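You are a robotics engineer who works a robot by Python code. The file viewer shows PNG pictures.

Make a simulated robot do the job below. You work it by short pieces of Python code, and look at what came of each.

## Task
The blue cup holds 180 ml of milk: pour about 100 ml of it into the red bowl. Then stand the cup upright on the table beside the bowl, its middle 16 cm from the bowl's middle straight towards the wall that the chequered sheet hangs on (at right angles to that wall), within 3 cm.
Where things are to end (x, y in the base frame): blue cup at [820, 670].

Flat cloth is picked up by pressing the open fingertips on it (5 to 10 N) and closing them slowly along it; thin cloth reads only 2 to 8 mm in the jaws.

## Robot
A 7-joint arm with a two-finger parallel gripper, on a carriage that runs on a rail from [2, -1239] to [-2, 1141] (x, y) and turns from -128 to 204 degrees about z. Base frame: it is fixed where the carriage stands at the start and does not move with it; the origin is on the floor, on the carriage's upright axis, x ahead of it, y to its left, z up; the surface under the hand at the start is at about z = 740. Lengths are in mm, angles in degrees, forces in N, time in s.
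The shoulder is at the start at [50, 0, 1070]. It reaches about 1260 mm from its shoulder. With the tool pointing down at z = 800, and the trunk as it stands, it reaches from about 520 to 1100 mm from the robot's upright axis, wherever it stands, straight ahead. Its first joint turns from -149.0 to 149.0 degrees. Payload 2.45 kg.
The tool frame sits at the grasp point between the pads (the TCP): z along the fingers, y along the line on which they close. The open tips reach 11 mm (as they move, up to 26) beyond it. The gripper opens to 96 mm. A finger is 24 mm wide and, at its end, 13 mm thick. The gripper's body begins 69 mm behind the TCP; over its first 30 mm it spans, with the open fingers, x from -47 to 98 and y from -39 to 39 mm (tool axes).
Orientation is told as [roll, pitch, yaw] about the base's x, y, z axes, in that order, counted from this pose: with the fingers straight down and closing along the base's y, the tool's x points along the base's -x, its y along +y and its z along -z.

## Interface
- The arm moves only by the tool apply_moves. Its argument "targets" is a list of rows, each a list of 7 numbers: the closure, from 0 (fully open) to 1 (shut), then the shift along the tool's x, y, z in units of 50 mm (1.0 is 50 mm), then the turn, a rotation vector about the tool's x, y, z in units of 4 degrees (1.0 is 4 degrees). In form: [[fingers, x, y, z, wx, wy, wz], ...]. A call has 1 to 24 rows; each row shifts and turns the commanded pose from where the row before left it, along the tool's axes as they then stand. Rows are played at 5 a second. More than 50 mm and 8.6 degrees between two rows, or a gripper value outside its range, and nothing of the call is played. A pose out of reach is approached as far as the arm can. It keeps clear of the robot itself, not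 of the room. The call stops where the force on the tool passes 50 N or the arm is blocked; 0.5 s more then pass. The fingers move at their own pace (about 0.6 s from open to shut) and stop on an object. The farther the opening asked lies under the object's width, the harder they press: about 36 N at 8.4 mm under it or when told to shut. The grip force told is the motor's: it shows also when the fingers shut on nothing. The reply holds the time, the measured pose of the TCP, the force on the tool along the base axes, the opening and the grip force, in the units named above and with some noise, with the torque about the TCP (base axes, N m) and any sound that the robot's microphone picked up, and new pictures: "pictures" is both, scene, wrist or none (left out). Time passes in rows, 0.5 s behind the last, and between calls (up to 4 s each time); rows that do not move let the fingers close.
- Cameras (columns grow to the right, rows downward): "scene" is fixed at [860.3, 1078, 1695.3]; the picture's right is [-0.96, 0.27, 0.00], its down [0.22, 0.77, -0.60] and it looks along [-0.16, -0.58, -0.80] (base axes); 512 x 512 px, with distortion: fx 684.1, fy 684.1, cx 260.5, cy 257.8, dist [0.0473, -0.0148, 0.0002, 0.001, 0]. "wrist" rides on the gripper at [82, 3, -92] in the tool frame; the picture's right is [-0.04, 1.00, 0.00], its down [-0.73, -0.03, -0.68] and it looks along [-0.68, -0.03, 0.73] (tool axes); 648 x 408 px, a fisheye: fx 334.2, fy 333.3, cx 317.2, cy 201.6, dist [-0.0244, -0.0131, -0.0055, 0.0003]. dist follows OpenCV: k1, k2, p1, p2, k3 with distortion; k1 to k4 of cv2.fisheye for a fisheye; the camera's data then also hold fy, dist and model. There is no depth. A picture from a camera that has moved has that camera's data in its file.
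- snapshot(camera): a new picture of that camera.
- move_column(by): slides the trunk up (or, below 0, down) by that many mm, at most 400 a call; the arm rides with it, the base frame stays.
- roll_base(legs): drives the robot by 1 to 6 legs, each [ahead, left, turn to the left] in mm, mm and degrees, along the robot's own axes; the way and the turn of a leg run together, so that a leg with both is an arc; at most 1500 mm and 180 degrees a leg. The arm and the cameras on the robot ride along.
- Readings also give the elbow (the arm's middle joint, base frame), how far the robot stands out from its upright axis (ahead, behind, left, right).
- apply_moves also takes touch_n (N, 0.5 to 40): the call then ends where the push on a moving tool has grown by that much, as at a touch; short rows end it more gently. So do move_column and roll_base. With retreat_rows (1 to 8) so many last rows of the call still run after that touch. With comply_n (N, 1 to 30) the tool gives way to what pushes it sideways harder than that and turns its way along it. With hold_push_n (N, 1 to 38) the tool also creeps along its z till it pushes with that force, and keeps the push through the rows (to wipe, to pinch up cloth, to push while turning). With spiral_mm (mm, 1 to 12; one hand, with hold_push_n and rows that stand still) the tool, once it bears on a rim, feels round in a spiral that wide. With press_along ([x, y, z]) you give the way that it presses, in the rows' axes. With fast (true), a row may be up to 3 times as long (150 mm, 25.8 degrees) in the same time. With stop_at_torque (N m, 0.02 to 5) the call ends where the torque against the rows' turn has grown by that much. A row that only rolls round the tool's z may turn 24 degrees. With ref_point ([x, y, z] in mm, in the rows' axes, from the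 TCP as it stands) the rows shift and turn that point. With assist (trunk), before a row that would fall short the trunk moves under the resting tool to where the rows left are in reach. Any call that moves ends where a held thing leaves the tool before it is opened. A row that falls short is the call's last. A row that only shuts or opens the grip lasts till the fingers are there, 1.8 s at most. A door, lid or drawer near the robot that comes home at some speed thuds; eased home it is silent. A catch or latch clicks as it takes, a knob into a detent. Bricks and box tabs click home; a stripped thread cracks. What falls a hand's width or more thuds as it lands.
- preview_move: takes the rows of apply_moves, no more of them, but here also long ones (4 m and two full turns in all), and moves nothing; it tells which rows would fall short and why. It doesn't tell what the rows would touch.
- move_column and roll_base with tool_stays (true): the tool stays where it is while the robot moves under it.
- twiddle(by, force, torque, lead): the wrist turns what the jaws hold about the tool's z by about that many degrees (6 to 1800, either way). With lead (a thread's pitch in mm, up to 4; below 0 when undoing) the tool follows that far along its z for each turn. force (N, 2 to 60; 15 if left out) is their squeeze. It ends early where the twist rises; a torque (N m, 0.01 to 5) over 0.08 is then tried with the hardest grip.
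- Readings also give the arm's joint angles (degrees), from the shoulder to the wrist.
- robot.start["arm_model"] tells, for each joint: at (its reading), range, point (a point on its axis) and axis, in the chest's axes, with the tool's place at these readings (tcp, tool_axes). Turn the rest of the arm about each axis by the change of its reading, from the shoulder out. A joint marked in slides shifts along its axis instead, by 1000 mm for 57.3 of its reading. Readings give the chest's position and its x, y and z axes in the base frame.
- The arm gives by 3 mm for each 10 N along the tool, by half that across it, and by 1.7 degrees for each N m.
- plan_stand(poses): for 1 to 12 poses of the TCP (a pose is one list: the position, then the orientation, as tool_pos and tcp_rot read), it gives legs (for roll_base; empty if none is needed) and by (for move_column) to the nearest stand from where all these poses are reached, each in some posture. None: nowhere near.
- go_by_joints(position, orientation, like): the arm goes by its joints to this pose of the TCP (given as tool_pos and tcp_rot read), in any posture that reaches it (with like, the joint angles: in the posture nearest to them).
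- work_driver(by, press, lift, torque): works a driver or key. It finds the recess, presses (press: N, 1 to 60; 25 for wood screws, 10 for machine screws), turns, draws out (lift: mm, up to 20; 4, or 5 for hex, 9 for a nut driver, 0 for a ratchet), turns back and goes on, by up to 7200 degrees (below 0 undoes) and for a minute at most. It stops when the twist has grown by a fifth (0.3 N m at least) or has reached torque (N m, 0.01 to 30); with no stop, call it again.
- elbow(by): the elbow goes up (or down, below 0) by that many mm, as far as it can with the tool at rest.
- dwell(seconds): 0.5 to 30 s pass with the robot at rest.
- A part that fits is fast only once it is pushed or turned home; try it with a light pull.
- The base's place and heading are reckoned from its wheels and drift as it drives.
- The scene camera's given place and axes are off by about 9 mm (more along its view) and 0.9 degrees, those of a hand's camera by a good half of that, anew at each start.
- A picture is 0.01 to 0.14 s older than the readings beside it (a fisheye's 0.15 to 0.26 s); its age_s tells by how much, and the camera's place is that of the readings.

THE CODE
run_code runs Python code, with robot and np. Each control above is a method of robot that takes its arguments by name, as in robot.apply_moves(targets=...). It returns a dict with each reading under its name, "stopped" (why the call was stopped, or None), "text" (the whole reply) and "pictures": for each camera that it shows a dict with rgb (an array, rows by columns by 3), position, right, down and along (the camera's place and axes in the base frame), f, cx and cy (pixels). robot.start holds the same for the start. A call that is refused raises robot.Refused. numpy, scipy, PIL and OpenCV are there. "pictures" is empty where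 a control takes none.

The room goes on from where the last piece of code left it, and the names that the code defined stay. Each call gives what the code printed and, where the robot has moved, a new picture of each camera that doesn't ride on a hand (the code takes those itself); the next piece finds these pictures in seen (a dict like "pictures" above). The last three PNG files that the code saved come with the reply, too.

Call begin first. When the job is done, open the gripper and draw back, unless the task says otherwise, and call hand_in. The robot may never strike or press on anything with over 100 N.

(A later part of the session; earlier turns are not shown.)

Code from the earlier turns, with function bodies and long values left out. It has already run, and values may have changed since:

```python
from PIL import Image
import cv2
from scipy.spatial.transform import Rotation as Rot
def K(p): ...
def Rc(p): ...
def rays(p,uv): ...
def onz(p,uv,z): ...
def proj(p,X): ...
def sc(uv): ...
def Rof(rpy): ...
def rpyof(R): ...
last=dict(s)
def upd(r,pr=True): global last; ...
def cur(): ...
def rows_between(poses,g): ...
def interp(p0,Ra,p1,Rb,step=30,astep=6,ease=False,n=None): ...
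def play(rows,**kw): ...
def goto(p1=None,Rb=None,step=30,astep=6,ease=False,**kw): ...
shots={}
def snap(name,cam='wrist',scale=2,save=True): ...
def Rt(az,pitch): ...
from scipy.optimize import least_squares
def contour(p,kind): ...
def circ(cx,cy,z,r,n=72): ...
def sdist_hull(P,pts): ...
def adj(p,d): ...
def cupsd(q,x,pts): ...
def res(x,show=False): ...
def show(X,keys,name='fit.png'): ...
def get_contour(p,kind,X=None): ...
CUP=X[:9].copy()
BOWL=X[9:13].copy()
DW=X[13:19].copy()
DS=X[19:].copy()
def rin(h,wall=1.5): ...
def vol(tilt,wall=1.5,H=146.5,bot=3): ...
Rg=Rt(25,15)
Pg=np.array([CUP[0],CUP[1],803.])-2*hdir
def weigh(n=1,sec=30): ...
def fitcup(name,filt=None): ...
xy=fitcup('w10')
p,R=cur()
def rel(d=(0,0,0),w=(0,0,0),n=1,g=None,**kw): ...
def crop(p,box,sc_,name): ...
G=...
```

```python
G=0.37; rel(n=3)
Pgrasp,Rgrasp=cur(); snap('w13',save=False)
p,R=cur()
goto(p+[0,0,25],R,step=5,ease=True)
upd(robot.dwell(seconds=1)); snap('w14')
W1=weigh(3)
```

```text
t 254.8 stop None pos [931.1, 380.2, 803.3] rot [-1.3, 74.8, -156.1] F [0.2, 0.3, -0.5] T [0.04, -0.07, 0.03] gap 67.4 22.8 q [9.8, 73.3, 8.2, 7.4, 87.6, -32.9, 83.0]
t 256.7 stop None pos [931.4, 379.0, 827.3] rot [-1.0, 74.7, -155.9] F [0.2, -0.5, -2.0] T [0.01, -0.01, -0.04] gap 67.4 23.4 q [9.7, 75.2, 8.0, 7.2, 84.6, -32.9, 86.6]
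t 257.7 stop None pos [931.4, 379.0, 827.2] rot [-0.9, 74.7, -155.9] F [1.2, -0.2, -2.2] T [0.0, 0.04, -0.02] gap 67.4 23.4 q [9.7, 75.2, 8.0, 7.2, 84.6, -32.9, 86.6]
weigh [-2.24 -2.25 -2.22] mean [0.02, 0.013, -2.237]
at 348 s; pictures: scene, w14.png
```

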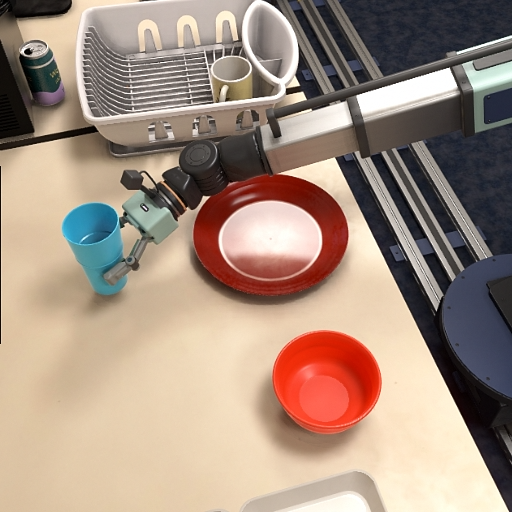

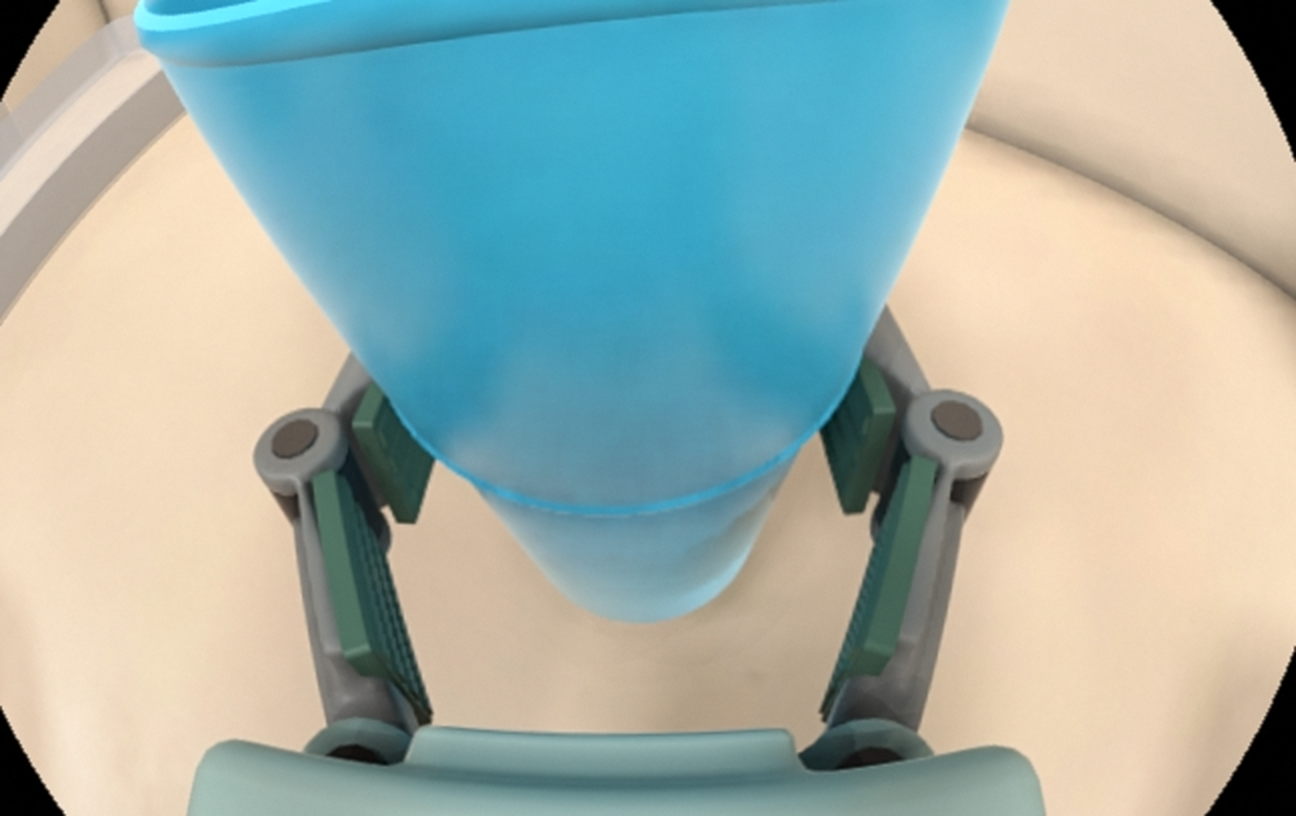

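```python
# cup frame in tool frame
ax_t=Rgrasp.T@np.array([0,0,1.]); base_t=Rgrasp.T@(np.array([931.5,379.5,741.3])-Pgrasp)
f_t=np.array([0,0,1.])-ax_t*ax_t[2]; f_t/=np.linalg.norm(f_t)
Ct=np.stack([f_t,np.cross(ax_t,f_t),ax_t],1)   # cup axes (fwd,left,up) in tool
H=146.3
lip_t=base_t+H*ax_t+41.5*f_t
print(ax_t,base_t,lip_t)
def Rcup(az,tilt): return (Rot.from_euler('z',az,degrees=True)*Rot.from_euler('y',tilt,degrees=True)).as_matrix()@Ct.T
def pose_lip(L,tilt,az=90):
    R=Rcup(az,tilt); return np.array(L,float)-R@lip_t,R
def state():
    p,R=cur(); a=R@ax_t
    print('tilt %.2f toward az %.1f'%(np.degrees(np.arccos(a[2])),np.degrees(np.arctan2(a[1],a[0]))),'lip',p+R@lip_t,'base',p+R@base_t)
    return np.degrees(np.arccos(a[2]))
hh=np.linspace(0,H,50); aa=np.linspace(0,2*np.pi,60)
surf=np.array([[ (rin(h,0))*np.cos(a),(rin(h,0))*np.sin(a),h] for h in hh for a in aa])@Ct.T+base_t
rim=circ(*BOWL,n=200)
from scipy.spatial import cKDTree
def clear(p,R):
    P=surf@R.T+p; return round(cKDTree(rim).query(P)[0].min(),1), round(P[:,2].min()-741,1)
for t,L in [(0,[658,602,974]),(30,[658,638,930]),(55,[658,652,872]),(60,[658,654,856]),(63,[658,654,848]),(70,[658,654,843]),(74,[658,654,840])]:
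    p_,R_=pose_lip(L,t); print(t,p_,clear(p_,R_))
p,R=cur()
goto([925,385,890],Rcup(28,0),step=12,ease=True)
p_,R_=pose_lip([658,602,974],0)
goto(p_,R_,step=20,astep=4,ease=True)
upd(robot.dwell(seconds=1)); state(); snap('w15')
```

```text
[ 0.97 -0.01 -0.26] [-59.81   1.17  16.31] [92.25  0.24 18.01]
0 [657.2  560.44 889.7 ] (np.float64(17.8), np.float64(86.7))
30 [657.2  559.86 877.78] (np.float64(30.4), np.float64(69.0))
55 [657.2  559.11 857.69] (np.float64(24.0), np.float64(58.0))
60 [657.2  560.21 849.84] (np.float64(16.1), np.float64(53.4))
63 [657.2  560.02 846.76] (np.float64(12.8), np.float64(52.4))
70 [657.2  560.57 853.22] (np.float64(16.2), np.float64(64.5))
74 [657.2  561.51 856.72] (np.float64(17.7), np.float64(71.5))
t 350.0 stop None pos [923.8, 385.0, 890.9] rot [-1.0, 75.0, -152.9] F [-0.8, -0.1, -2.1] T [0.02, -0.02, 0.0] gap 67.4 22.4 q [10.1, 80.0, 7.6, 6.8, 78.3, -37.0, 93.5]
t 355.9 stop None pos [658.7, 560.0, 888.9] rot [-1.9, 74.7, -91.9] F [-1.1, 0.0, -2.1] T [0.04, -0.03, 0.03] gap 67.4 23.3 q [5.4, 78.6, 5.0, 4.3, 74.1, -91.4, 78.3]
t 356.9 stop None pos [658.8, 560.0, 888.8] rot [-1.9, 74.7, -91.9] F [-0.1, -1.0, -1.9] T [-0.03, -0.04, -0.02] gap 67.4 22.9 q [5.4, 78.6, 5.0, 4.3, 74.1, -91.4, 78.3]
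tilt 0.19 toward az 30.7 lip [659.82 601.7  973.03] base [659.43 559.96 826.8 ]
at 357 s; pictures: scene, w15.png
```

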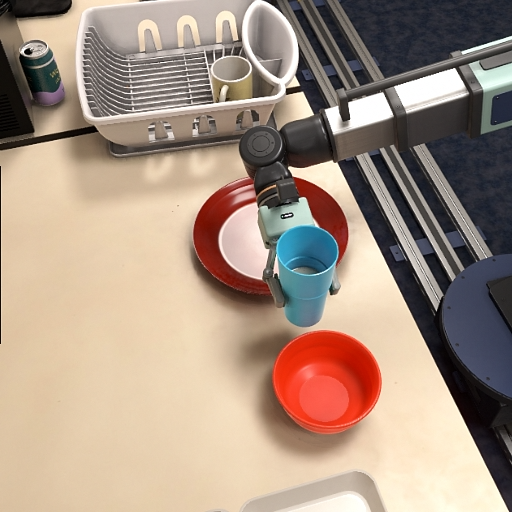

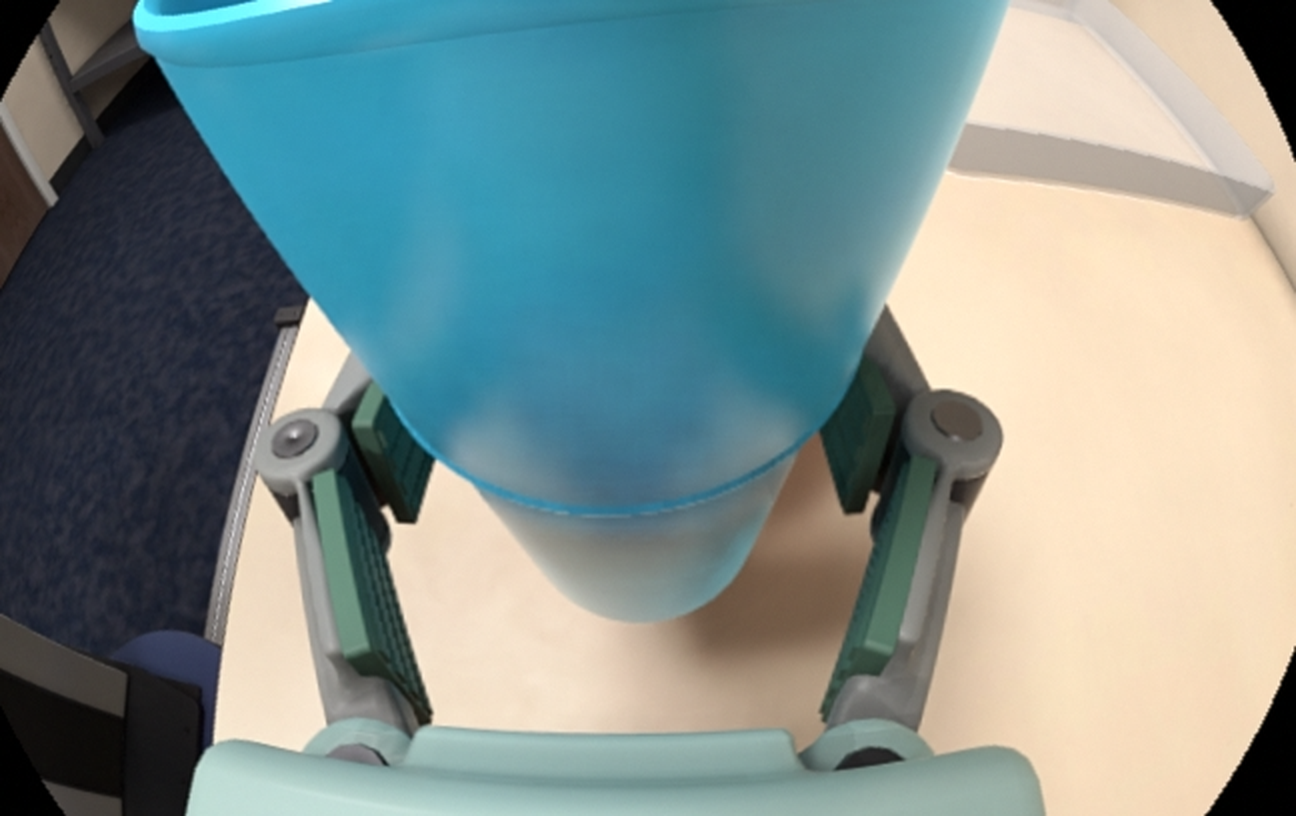

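```python
p_,R_=pose_lip([658,653,872],54)
goto(p_,R_,step=10,astep=2.5,ease=True)
upd(robot.dwell(seconds=1)); state(); snap('w16')
W2=weigh(2)
p=snap('s3','scene',save=False); crop(p,(220,200,420,450),5,'c1.png')
pp,RR=cur(); print('lip px',(proj(adj(p,DS),pp+RR@lip_t)-[220,200]+.5)*5)
```

```text
t 364.5 stop None pos [655.3, 560.7, 856.1] rot [-0.1, 20.8, -90.5] F [0.3, 0.1, -2.9] T [0.01, -0.03, -0.01] gap 67.4 23.1 q [-7.1, 89.0, 4.6, 4.0, 20.6, -86.2, 97.3]
t 365.5 stop None pos [655.3, 560.6, 856.1] rot [-0.1, 20.7, -90.4] F [-0.1, 0.4, -2.4] T [-0.02, -0.01, 0.01] gap 67.4 23.1 q [-7.1, 89.0, 4.6, 4.0, 20.6, -86.2, 97.3]
tilt 54.10 toward az 90.0 lip [656.15 653.26 871.86] base [656.09 510.41 819.7 ]
weigh [-2.21 -2.22] mean [0.01, -0.005, -2.215]
lip px [[538.97 738.46]]
at 425 s; pictures: scene, w16.png, c1.png
```

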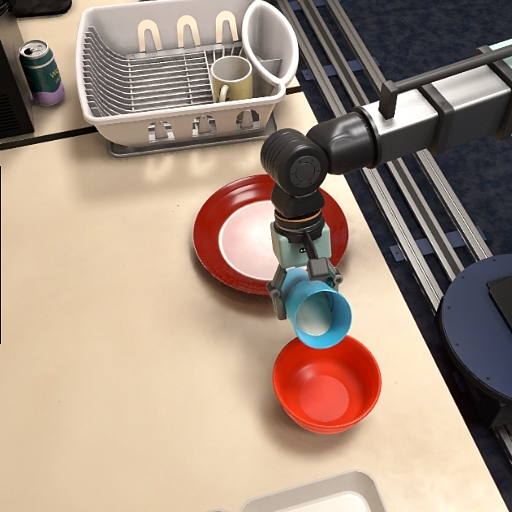

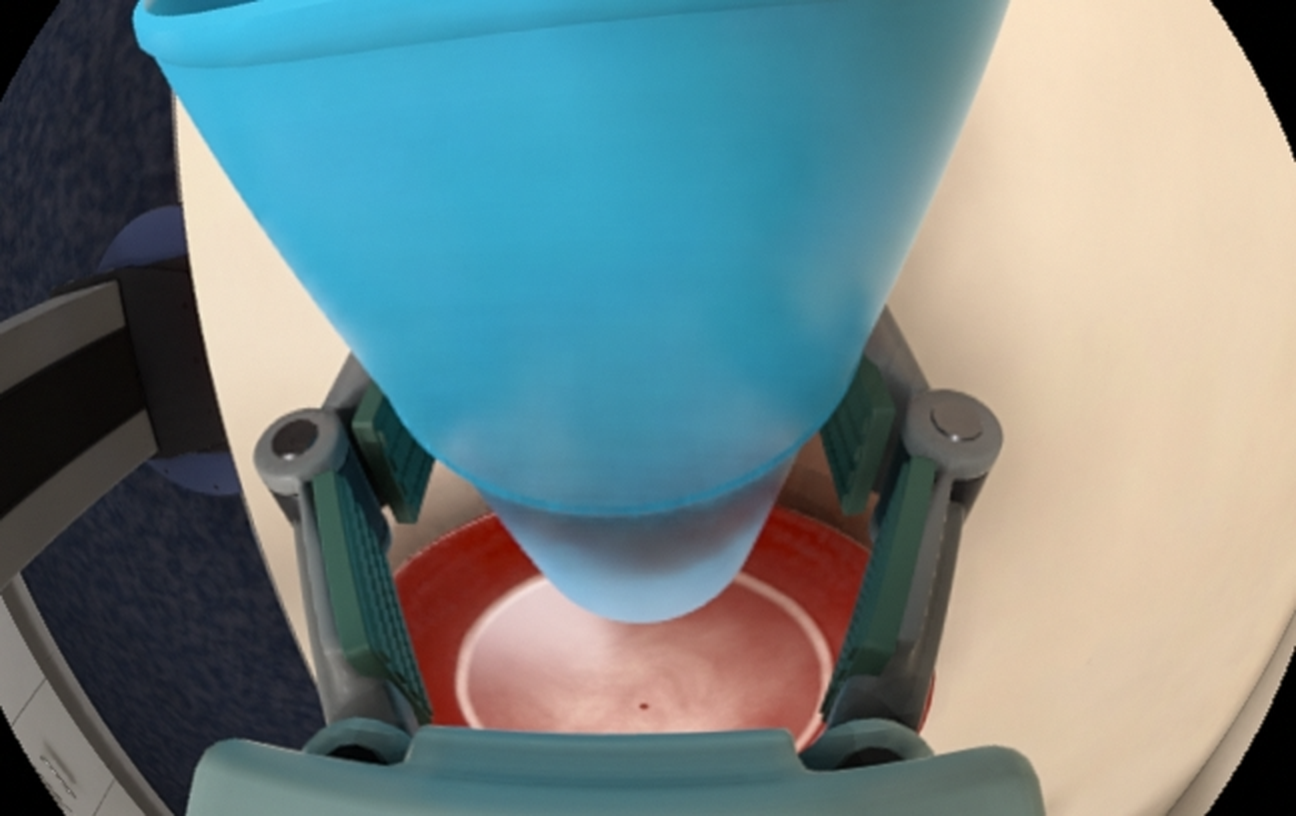

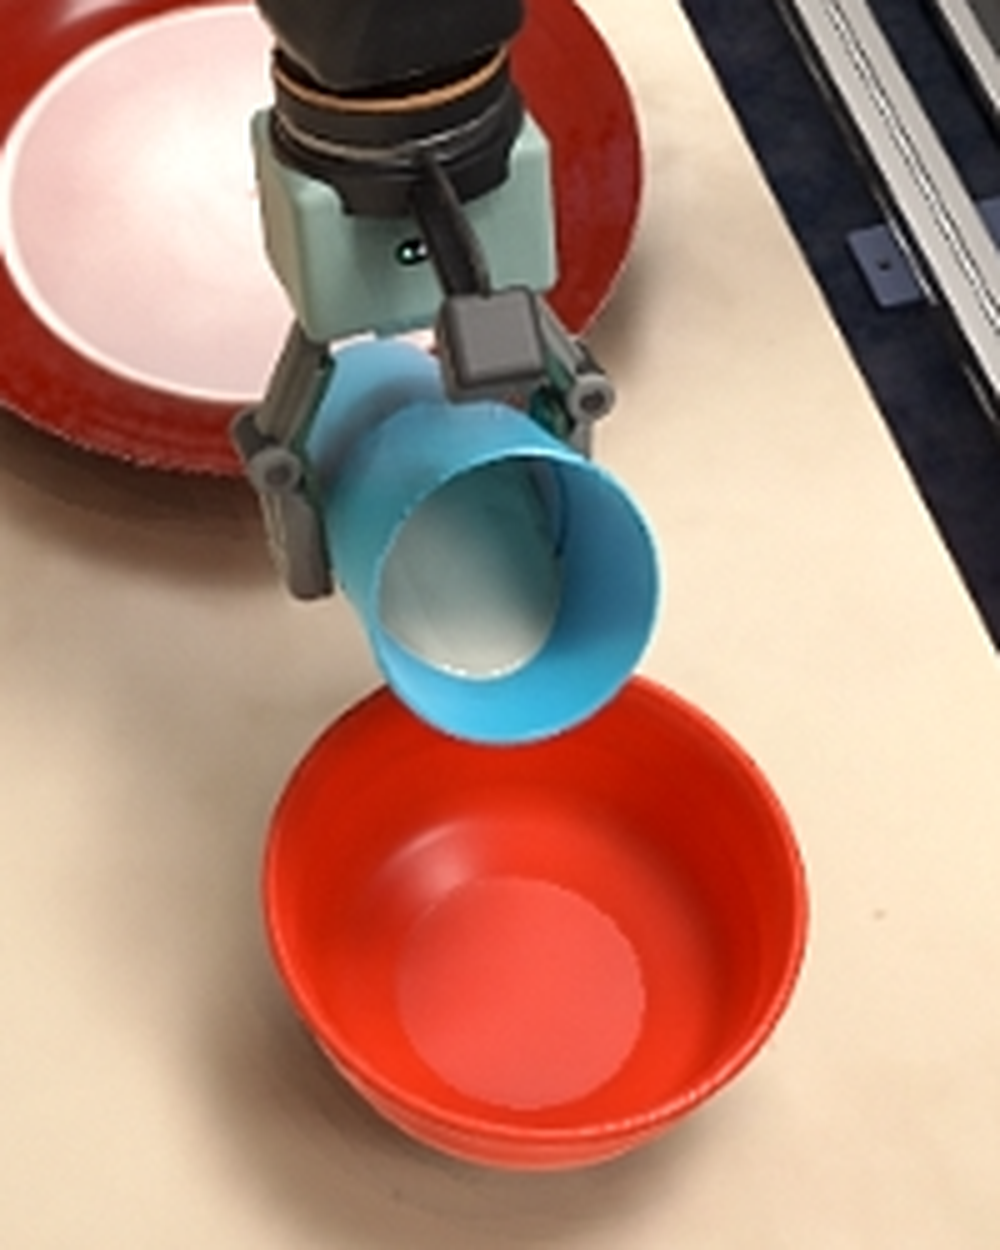

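```python
p_,R_=pose_lip([658,654,853],61)
goto(p_,R_,step=4,astep=1,ease=True,touch_n=5)
upd(robot.dwell(seconds=2)); state(); print(last['mean force'])
p=snap('s4','scene',save=False); crop(p,(220,200,420,450),5,'c1.png')
```

```text
t 427.9 stop None pos [656.5, 559.0, 848.1] rot [0.0, 14.2, -90.4] F [0.2, -0.1, -1.7] T [0.02, -0.03, 0.02] gap 67.4 23.2 q [-9.2, 89.0, 4.8, 4.2, 14.0, -86.5, 99.7]
t 430.0 stop None pos [656.5, 558.9, 848.1] rot [0.1, 14.2, -90.4] F [0.1, 0.4, -2.0] T [0.06, -0.01, 0.02] gap 67.4 23.1 q [-9.2, 89.0, 4.8, 4.1, 14.0, -86.4, 99.8]
tilt 60.60 toward az 90.0 lip [657.42 652.75 853.27] base [657.32 504.91 817.62]
[-0.04, -0.31, -2.15]
at 430 s; pictures: scene, c1.png
```

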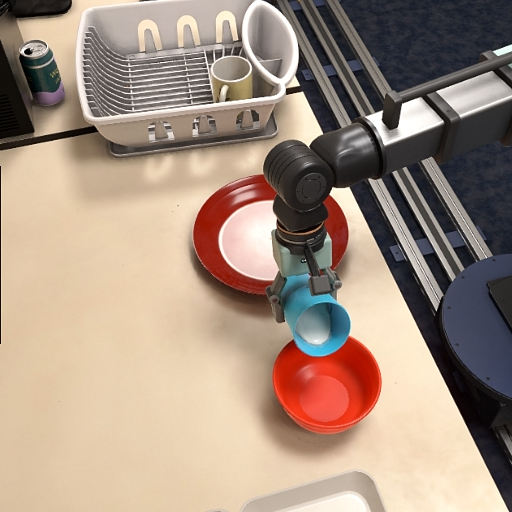

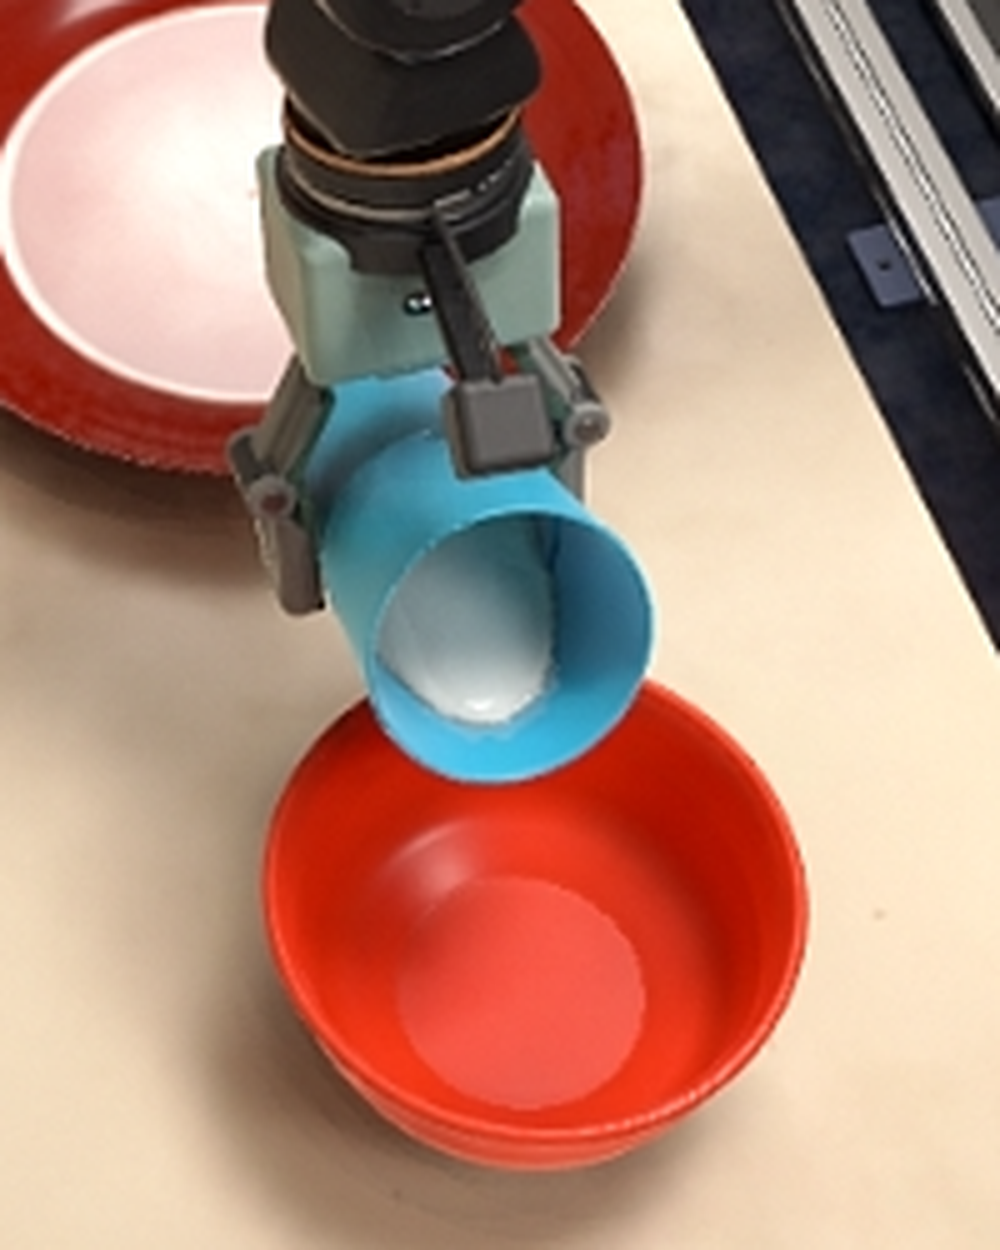

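```python
def tile(ims,name,cols=4,s=3):
    ims=[cv2.resize(i,None,fx=s,fy=s,interpolation=cv2.INTER_CUBIC) for i in ims]
    while len(ims)%cols: ims.append(np.zeros_like(ims[0]))
    Image.fromarray(np.vstack([np.hstack(ims[i:i+cols]) for i in range(0,len(ims),cols)])).save(name)
def lippath(L0,t0,L1,t1,n):
    return [pose_lip(np.array(L0)+(np.array(L1)-np.array(L0))*s_,t0+(t1-t0)*s_) for s_ in np.linspace(0,1,n+1)]
def sv(r=None):
    p=(r['pictures']['scene'] if r and 'scene' in r['pictures'] else robot.snapshot(camera='scene')['pictures']['scene'])
    return p['rgb'][285:450,250:400].copy()
rows=rows_between(lippath([658,654,853.],61,[658,655,843.],71,16),G)
ims=[]
r=play(rows,pictures='scene'); state(); ims.append(sv(r))
for i in range(7):
    r=upd(robot.dwell(seconds=1),pr=False); print(r['t'],r['mean force']); ims.append(sv())
tile(ims,'c1.png'); state()
```

```text
t 433.8 stop None pos [657.4, 562.2, 854.1] rot [0.0, 3.9, -90.4] F [-0.9, -0.6, -3.0] T [0.0, 0.04, -0.05] gap 67.4 22.4 q [-12.8, 90.1, 5.0, 4.4, 3.8, -89.1, 103.9]
tilt 70.90 toward az 90.0 lip [658.29 655.46 842.4 ] base [658.16 503.63 833.76]
434.9 [-0.18, -0.15, -1.87]
436.1 [0.06, 0.16, -2.15]
437.3 [0.13, 0.15, -1.67]
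438.5 [-0.08, 0.22, -1.77]
439.7 [-0.21, 0.09, -1.95]
440.9 [-0.08, 0.01, -1.92]
442.1 [0.02, -0.18, -1.93]
tilt 70.90 toward az 89.9 lip [658.45 655.36 842.5 ] base [658.06 503.53 833.86]
at 442 s; pictures: scene, c1.png
```

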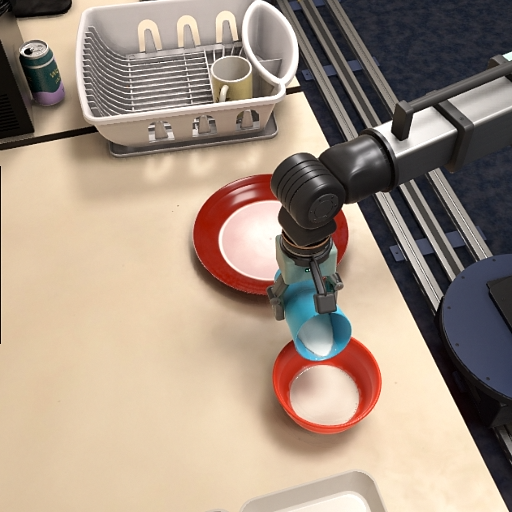

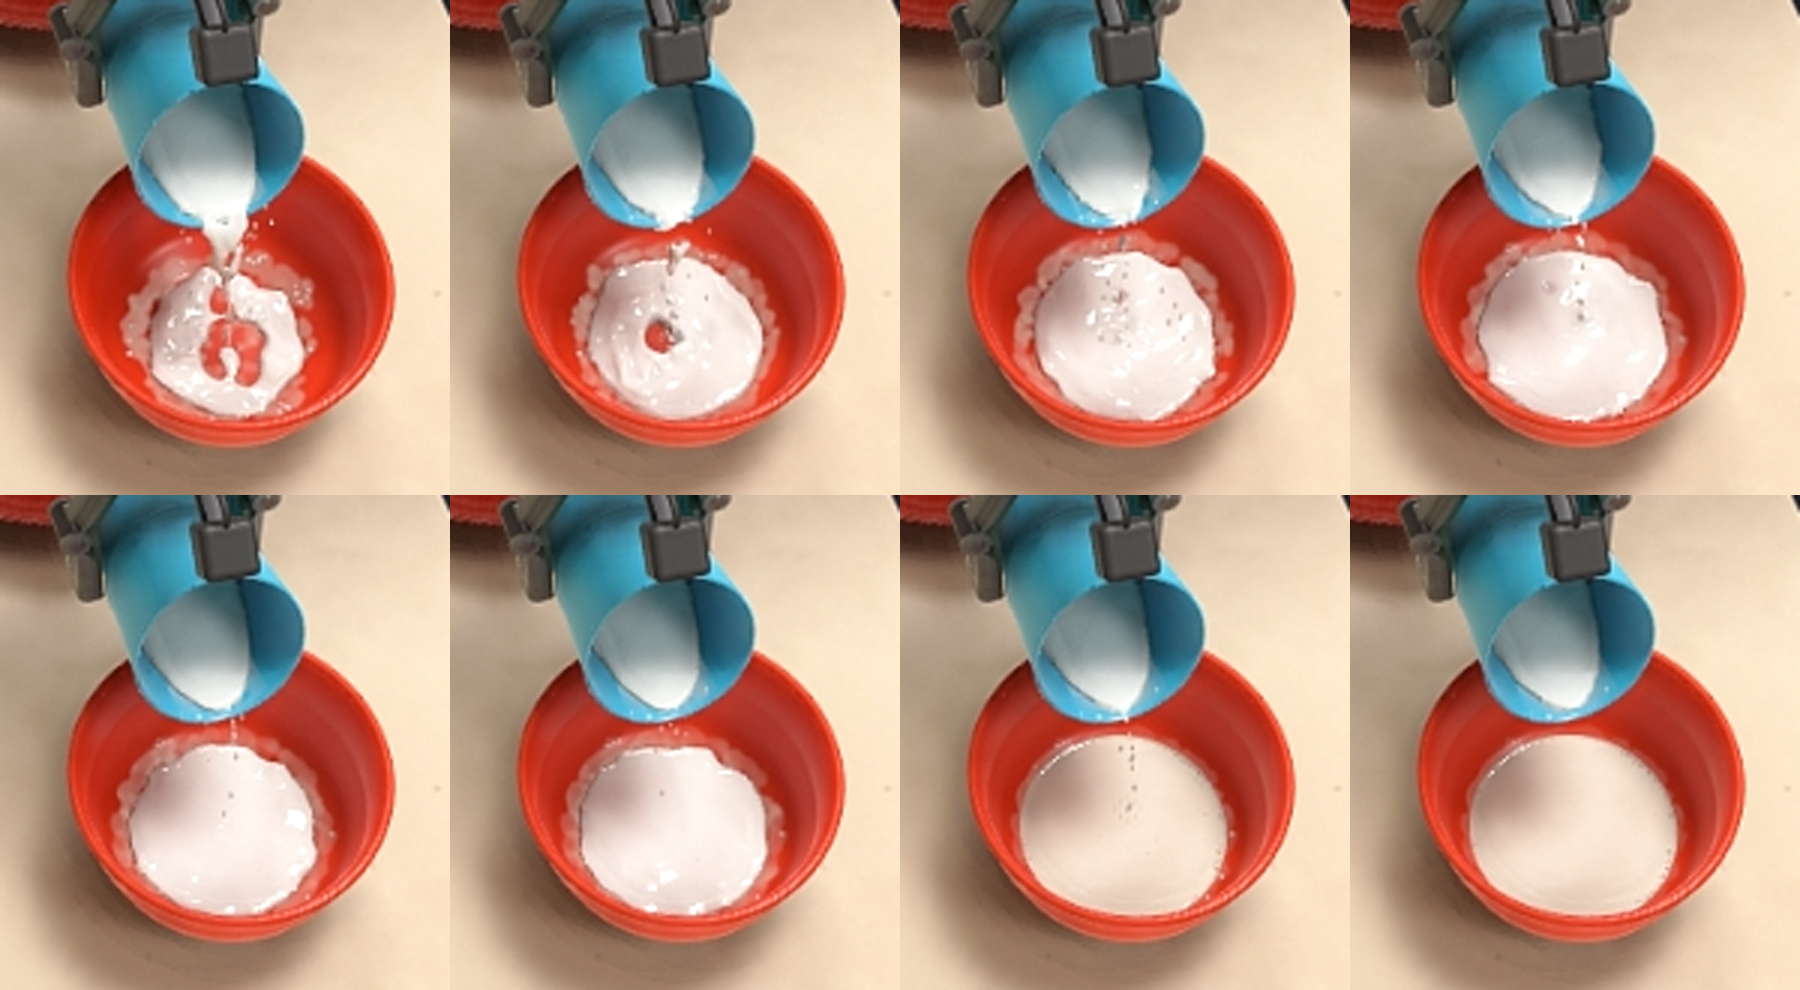

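```python
Wfull=-2.228
W3=weigh(2); print('poured ml',(W3[2]-Wfull)/9.81e-3/1.03); state()
p=snap('s5','scene',save=False); crop(p,(220,240,420,460),5,'c1.png'); snap('w17')
```

```text
weigh [-1.81 -1.82] mean [-0.01, 0.025, -1.815]
poured ml 40.87368744000082
tilt 70.90 toward az 89.9 lip [658.45 655.36 842.5 ] base [658.06 503.53 833.86]
at 502 s; pictures: scene, c1.png, w17.png
```

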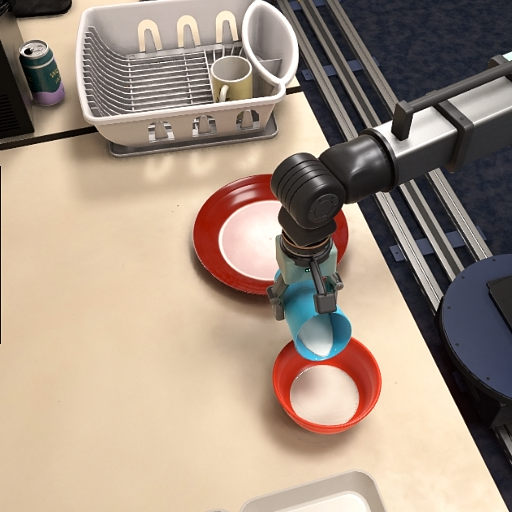

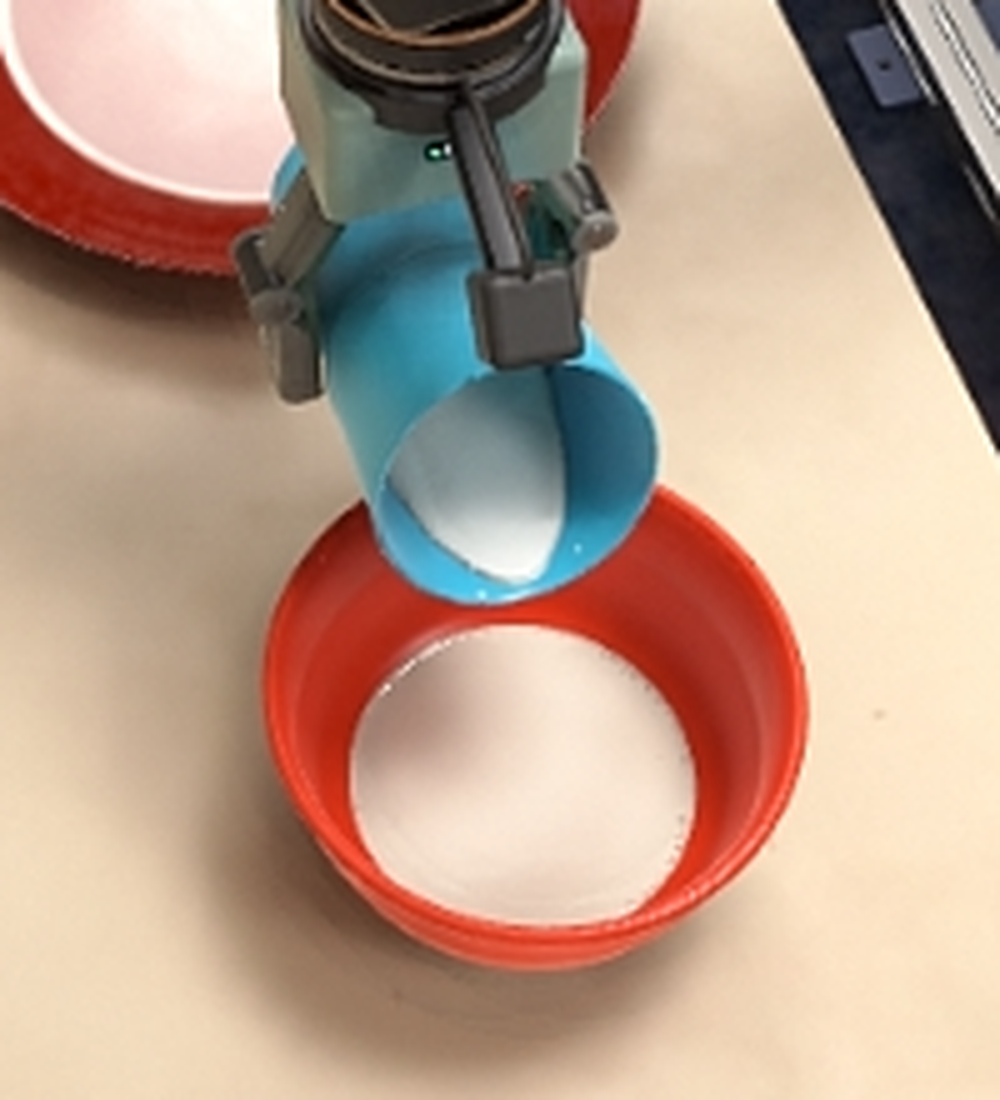

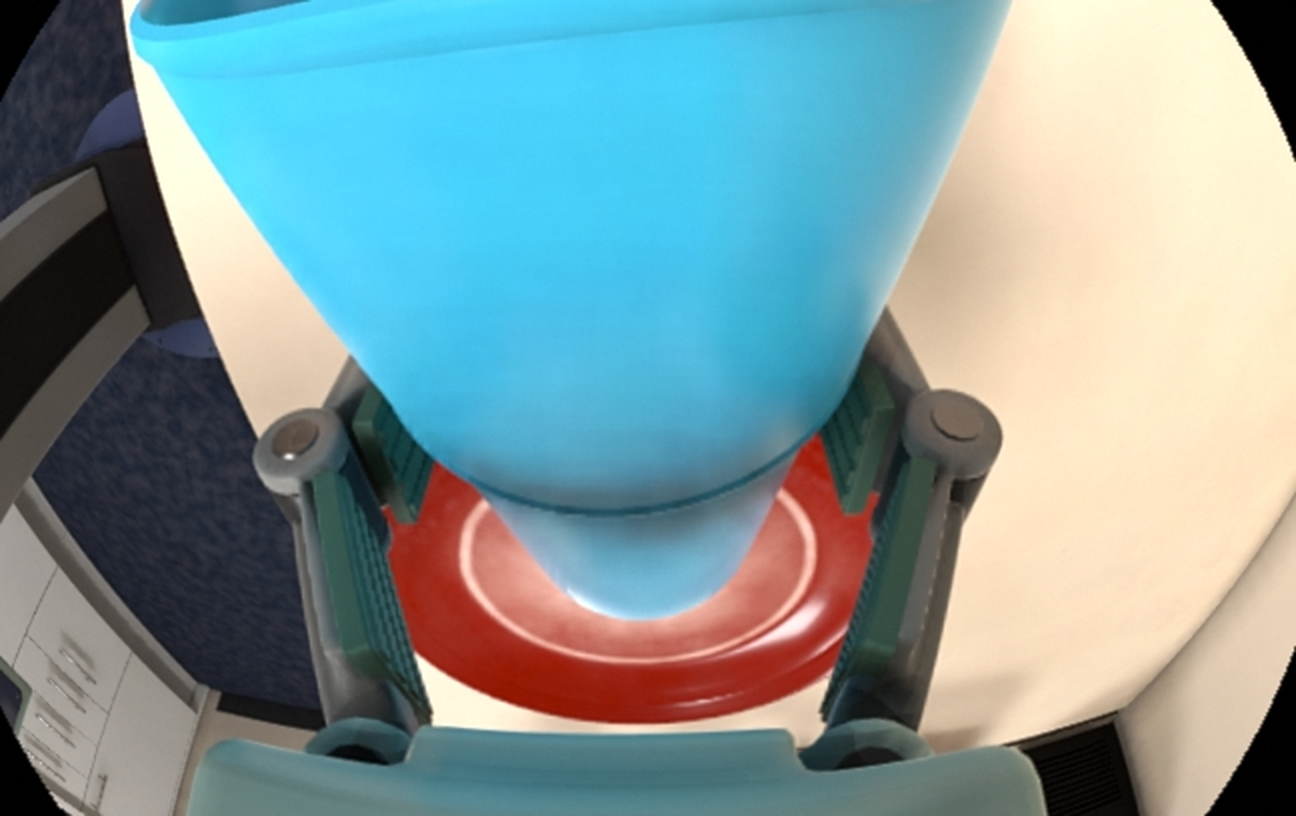

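```python
rows=rows_between(lippath([658,655,843.],71,[658,655,836.],75,12),G)
ims=[]
r=play(rows,pictures='scene'); state(); ims.append(sv(r))
for i in range(7):
    r=upd(robot.dwell(seconds=1.5),pr=False); print(r['t'],r['mean force']); ims.append(sv())
tile(ims,'c1.png'); state()
W4=weigh(2); print('poured ml',(W4[2]-Wfull)/9.81e-3/1.03)
p=snap('s6','scene',save=False); crop(p,(220,240,420,460),5,'c2.png'); snap('w18')
```

```text
t 504.8 stop None pos [656.1, 563.1, 855.3] rot [-0.1, -0.1, -90.5] F [0.2, -0.4, -0.9] T [-0.01, -0.01, -0.01] gap 67.4 22.7 q [-14.2, 90.2, 5.1, 4.5, -0.1, -90.2, 105.4]
tilt 74.90 toward az 89.8 lip [657.11 655.31 837.13] base [656.72 503.25 839.09]
506.4 [0.02, 0.17, -1.58]
508.2 [-0.07, 0.15, -1.25]
510.0 [0.13, 0.01, -1.3]
511.7 [0.1, -0.02, -1.32]
513.4 [-0.06, -0.34, -1.11]
515.0 [0.09, 0.12, -1.18]
516.5 [0.06, -0.18, -1.36]
tilt 74.80 toward az 89.8 lip [657.01 655.44 837.29] base [656.62 503.38 838.99]
weigh [-1.26 -1.22] mean [0.045, 0.015, -1.24]
poured ml 97.78015300416658
at 577 s; pictures: scene, c1.png, c2.png, w18.png
```

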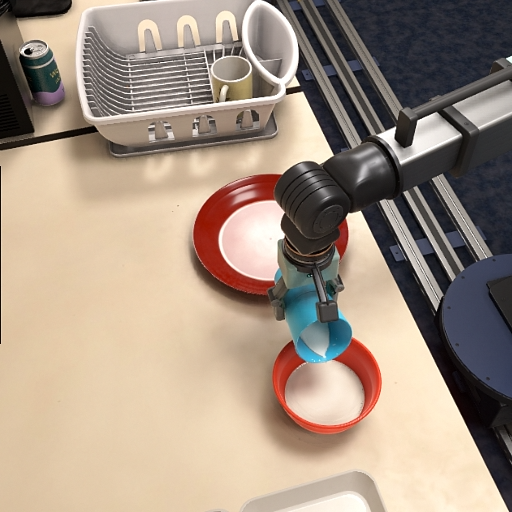

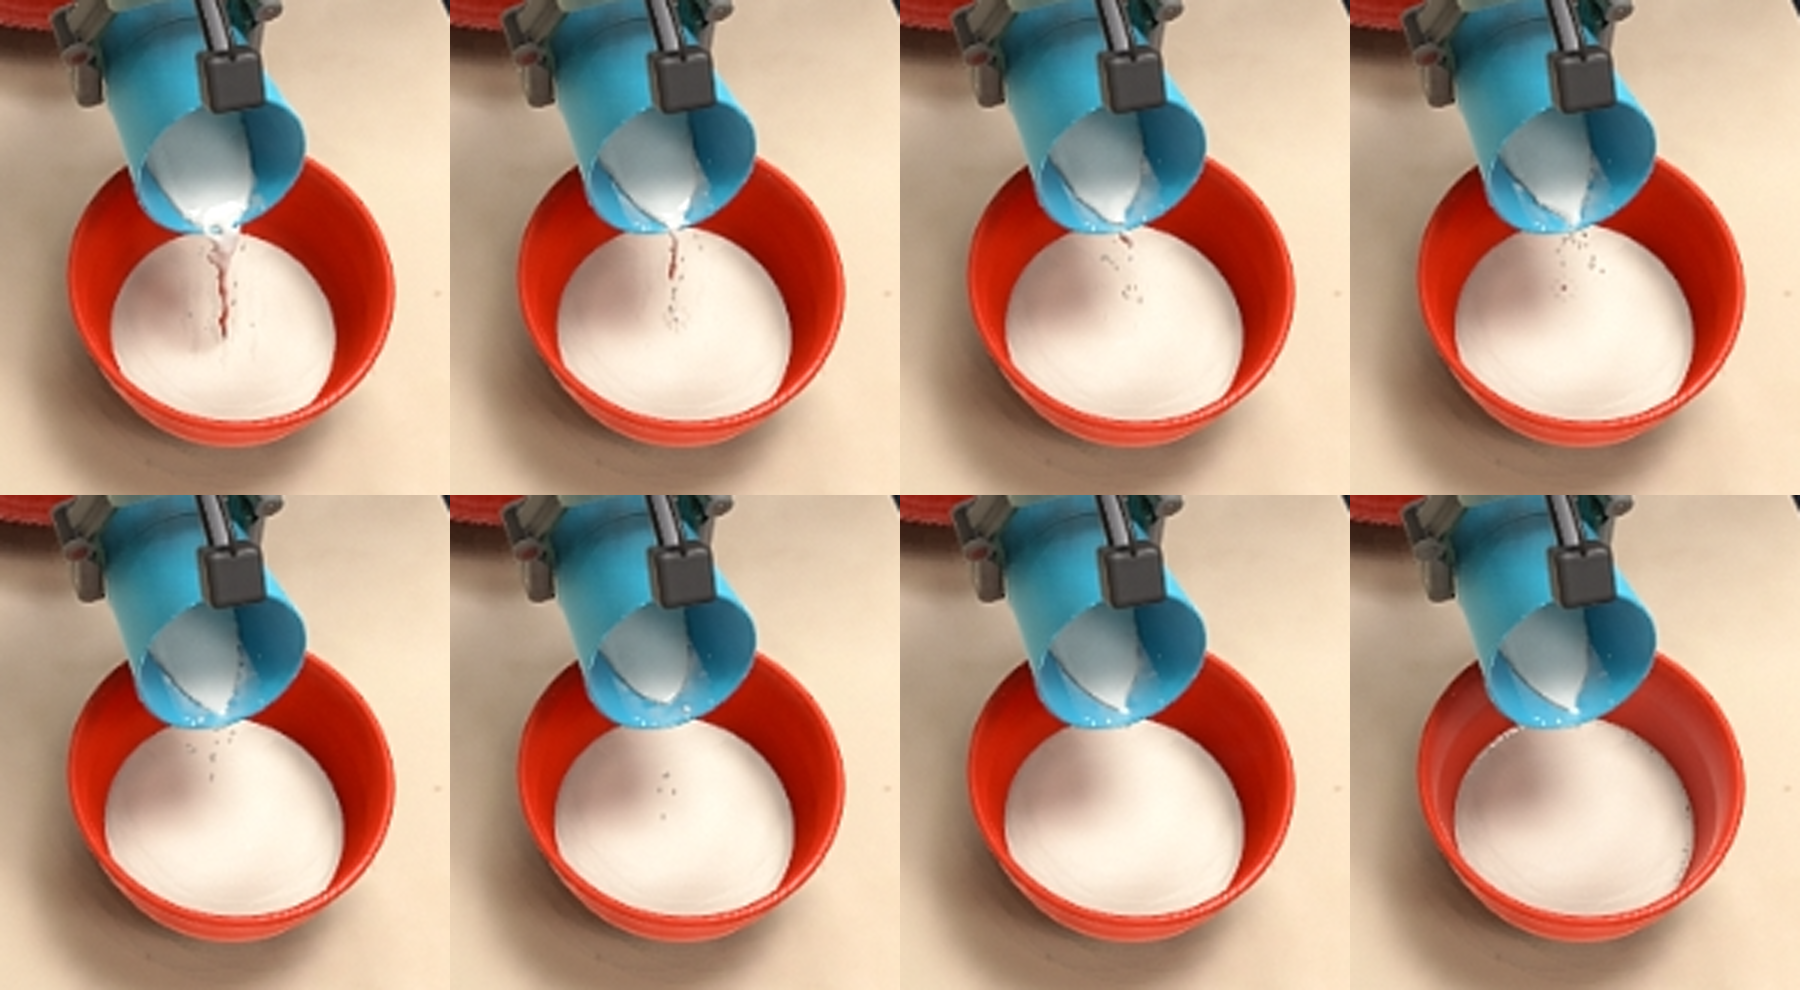

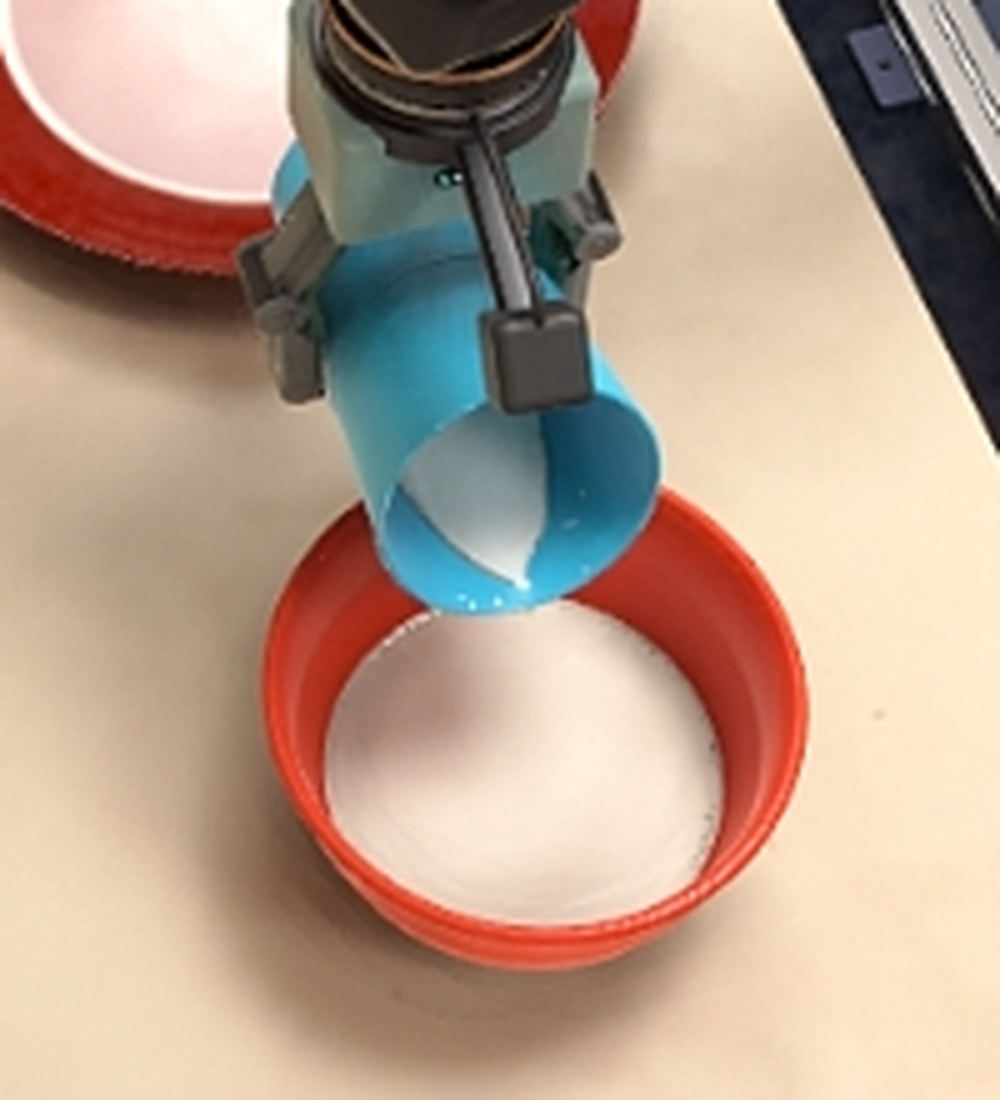

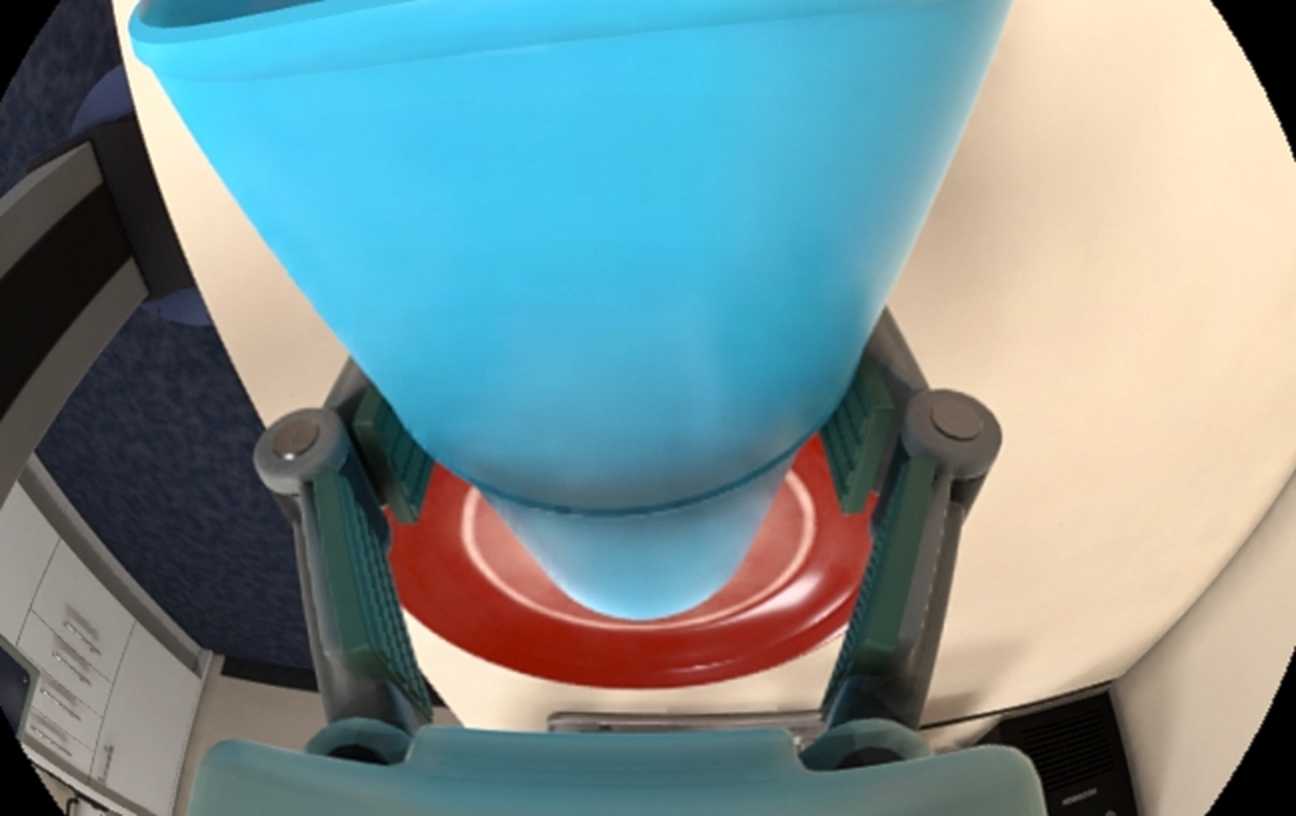

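```python
poses=lippath([658,655,836.],75,[658,655,858.],62,12)+lippath([658,655,858.],62,[658,653,878.],52,6)[1:]
play(rows_between(poses,G)); state()
upd(robot.dwell(seconds=2))
p_,R_=pose_lip([658,606,980],0)
goto(p_,R_,step=10,astep=2.5,ease=True); state()
upd(robot.dwell(seconds=2))
W5=weigh(3); print('poured ml',(W5[2]-Wfull)/9.81e-3/1.03)
p=snap('s7','scene',save=False); crop(p,(220,200,420,460),5,'c2.png'); snap('w19')
```

```text
t 580.5 stop None pos [656.9, 560.1, 860.3] rot [-0.4, 22.9, -90.4] F [0.5, 0.8, -1.6] T [0.03, 0.0, 0.03] gap 67.4 22.7 q [-6.4, 89.0, 4.7, 4.1, 22.8, -86.5, 96.6]
tilt 51.90 toward az 89.9 lip [657.65 652.09 879.6 ] base [657.62 511.35 821.99]
t 582.5 stop None pos [657.0, 560.0, 860.5] rot [-0.4, 22.9, -90.4] F [-0.2, 0.2, -1.4] T [0.03, 0.01, -0.02] gap 67.4 22.5 q [-6.4, 89.1, 4.7, 4.1, 22.8, -86.5, 96.6]
t 589.7 stop None pos [657.2, 564.5, 894.9] rot [-1.3, 75.0, -91.5] F [0.8, 0.3, -1.2] T [0.02, 0.0, 0.03] gap 67.4 22.4 q [5.0, 78.9, 4.9, 4.3, 74.5, -91.1, 78.6]
tilt 0.20 toward az -91.5 lip [658.11 605.77 979.34] base [658.01 564.78 832.9 ]
t 591.7 stop None pos [657.1, 564.5, 894.9] rot [-1.4, 75.0, -91.6] F [-0.5, 0.2, -1.1] T [-0.02, 0.0, 0.01] gap 67.4 21.6 q [5.0, 78.9, 4.9, 4.3, 74.5, -91.1, 78.6]
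weigh [-1.22 -1.29 -1.25] mean [0.01, 0.003, -1.253]
poured ml 96.46058278818593
at 682 s; pictures: scene, c2.png, w19.png
```

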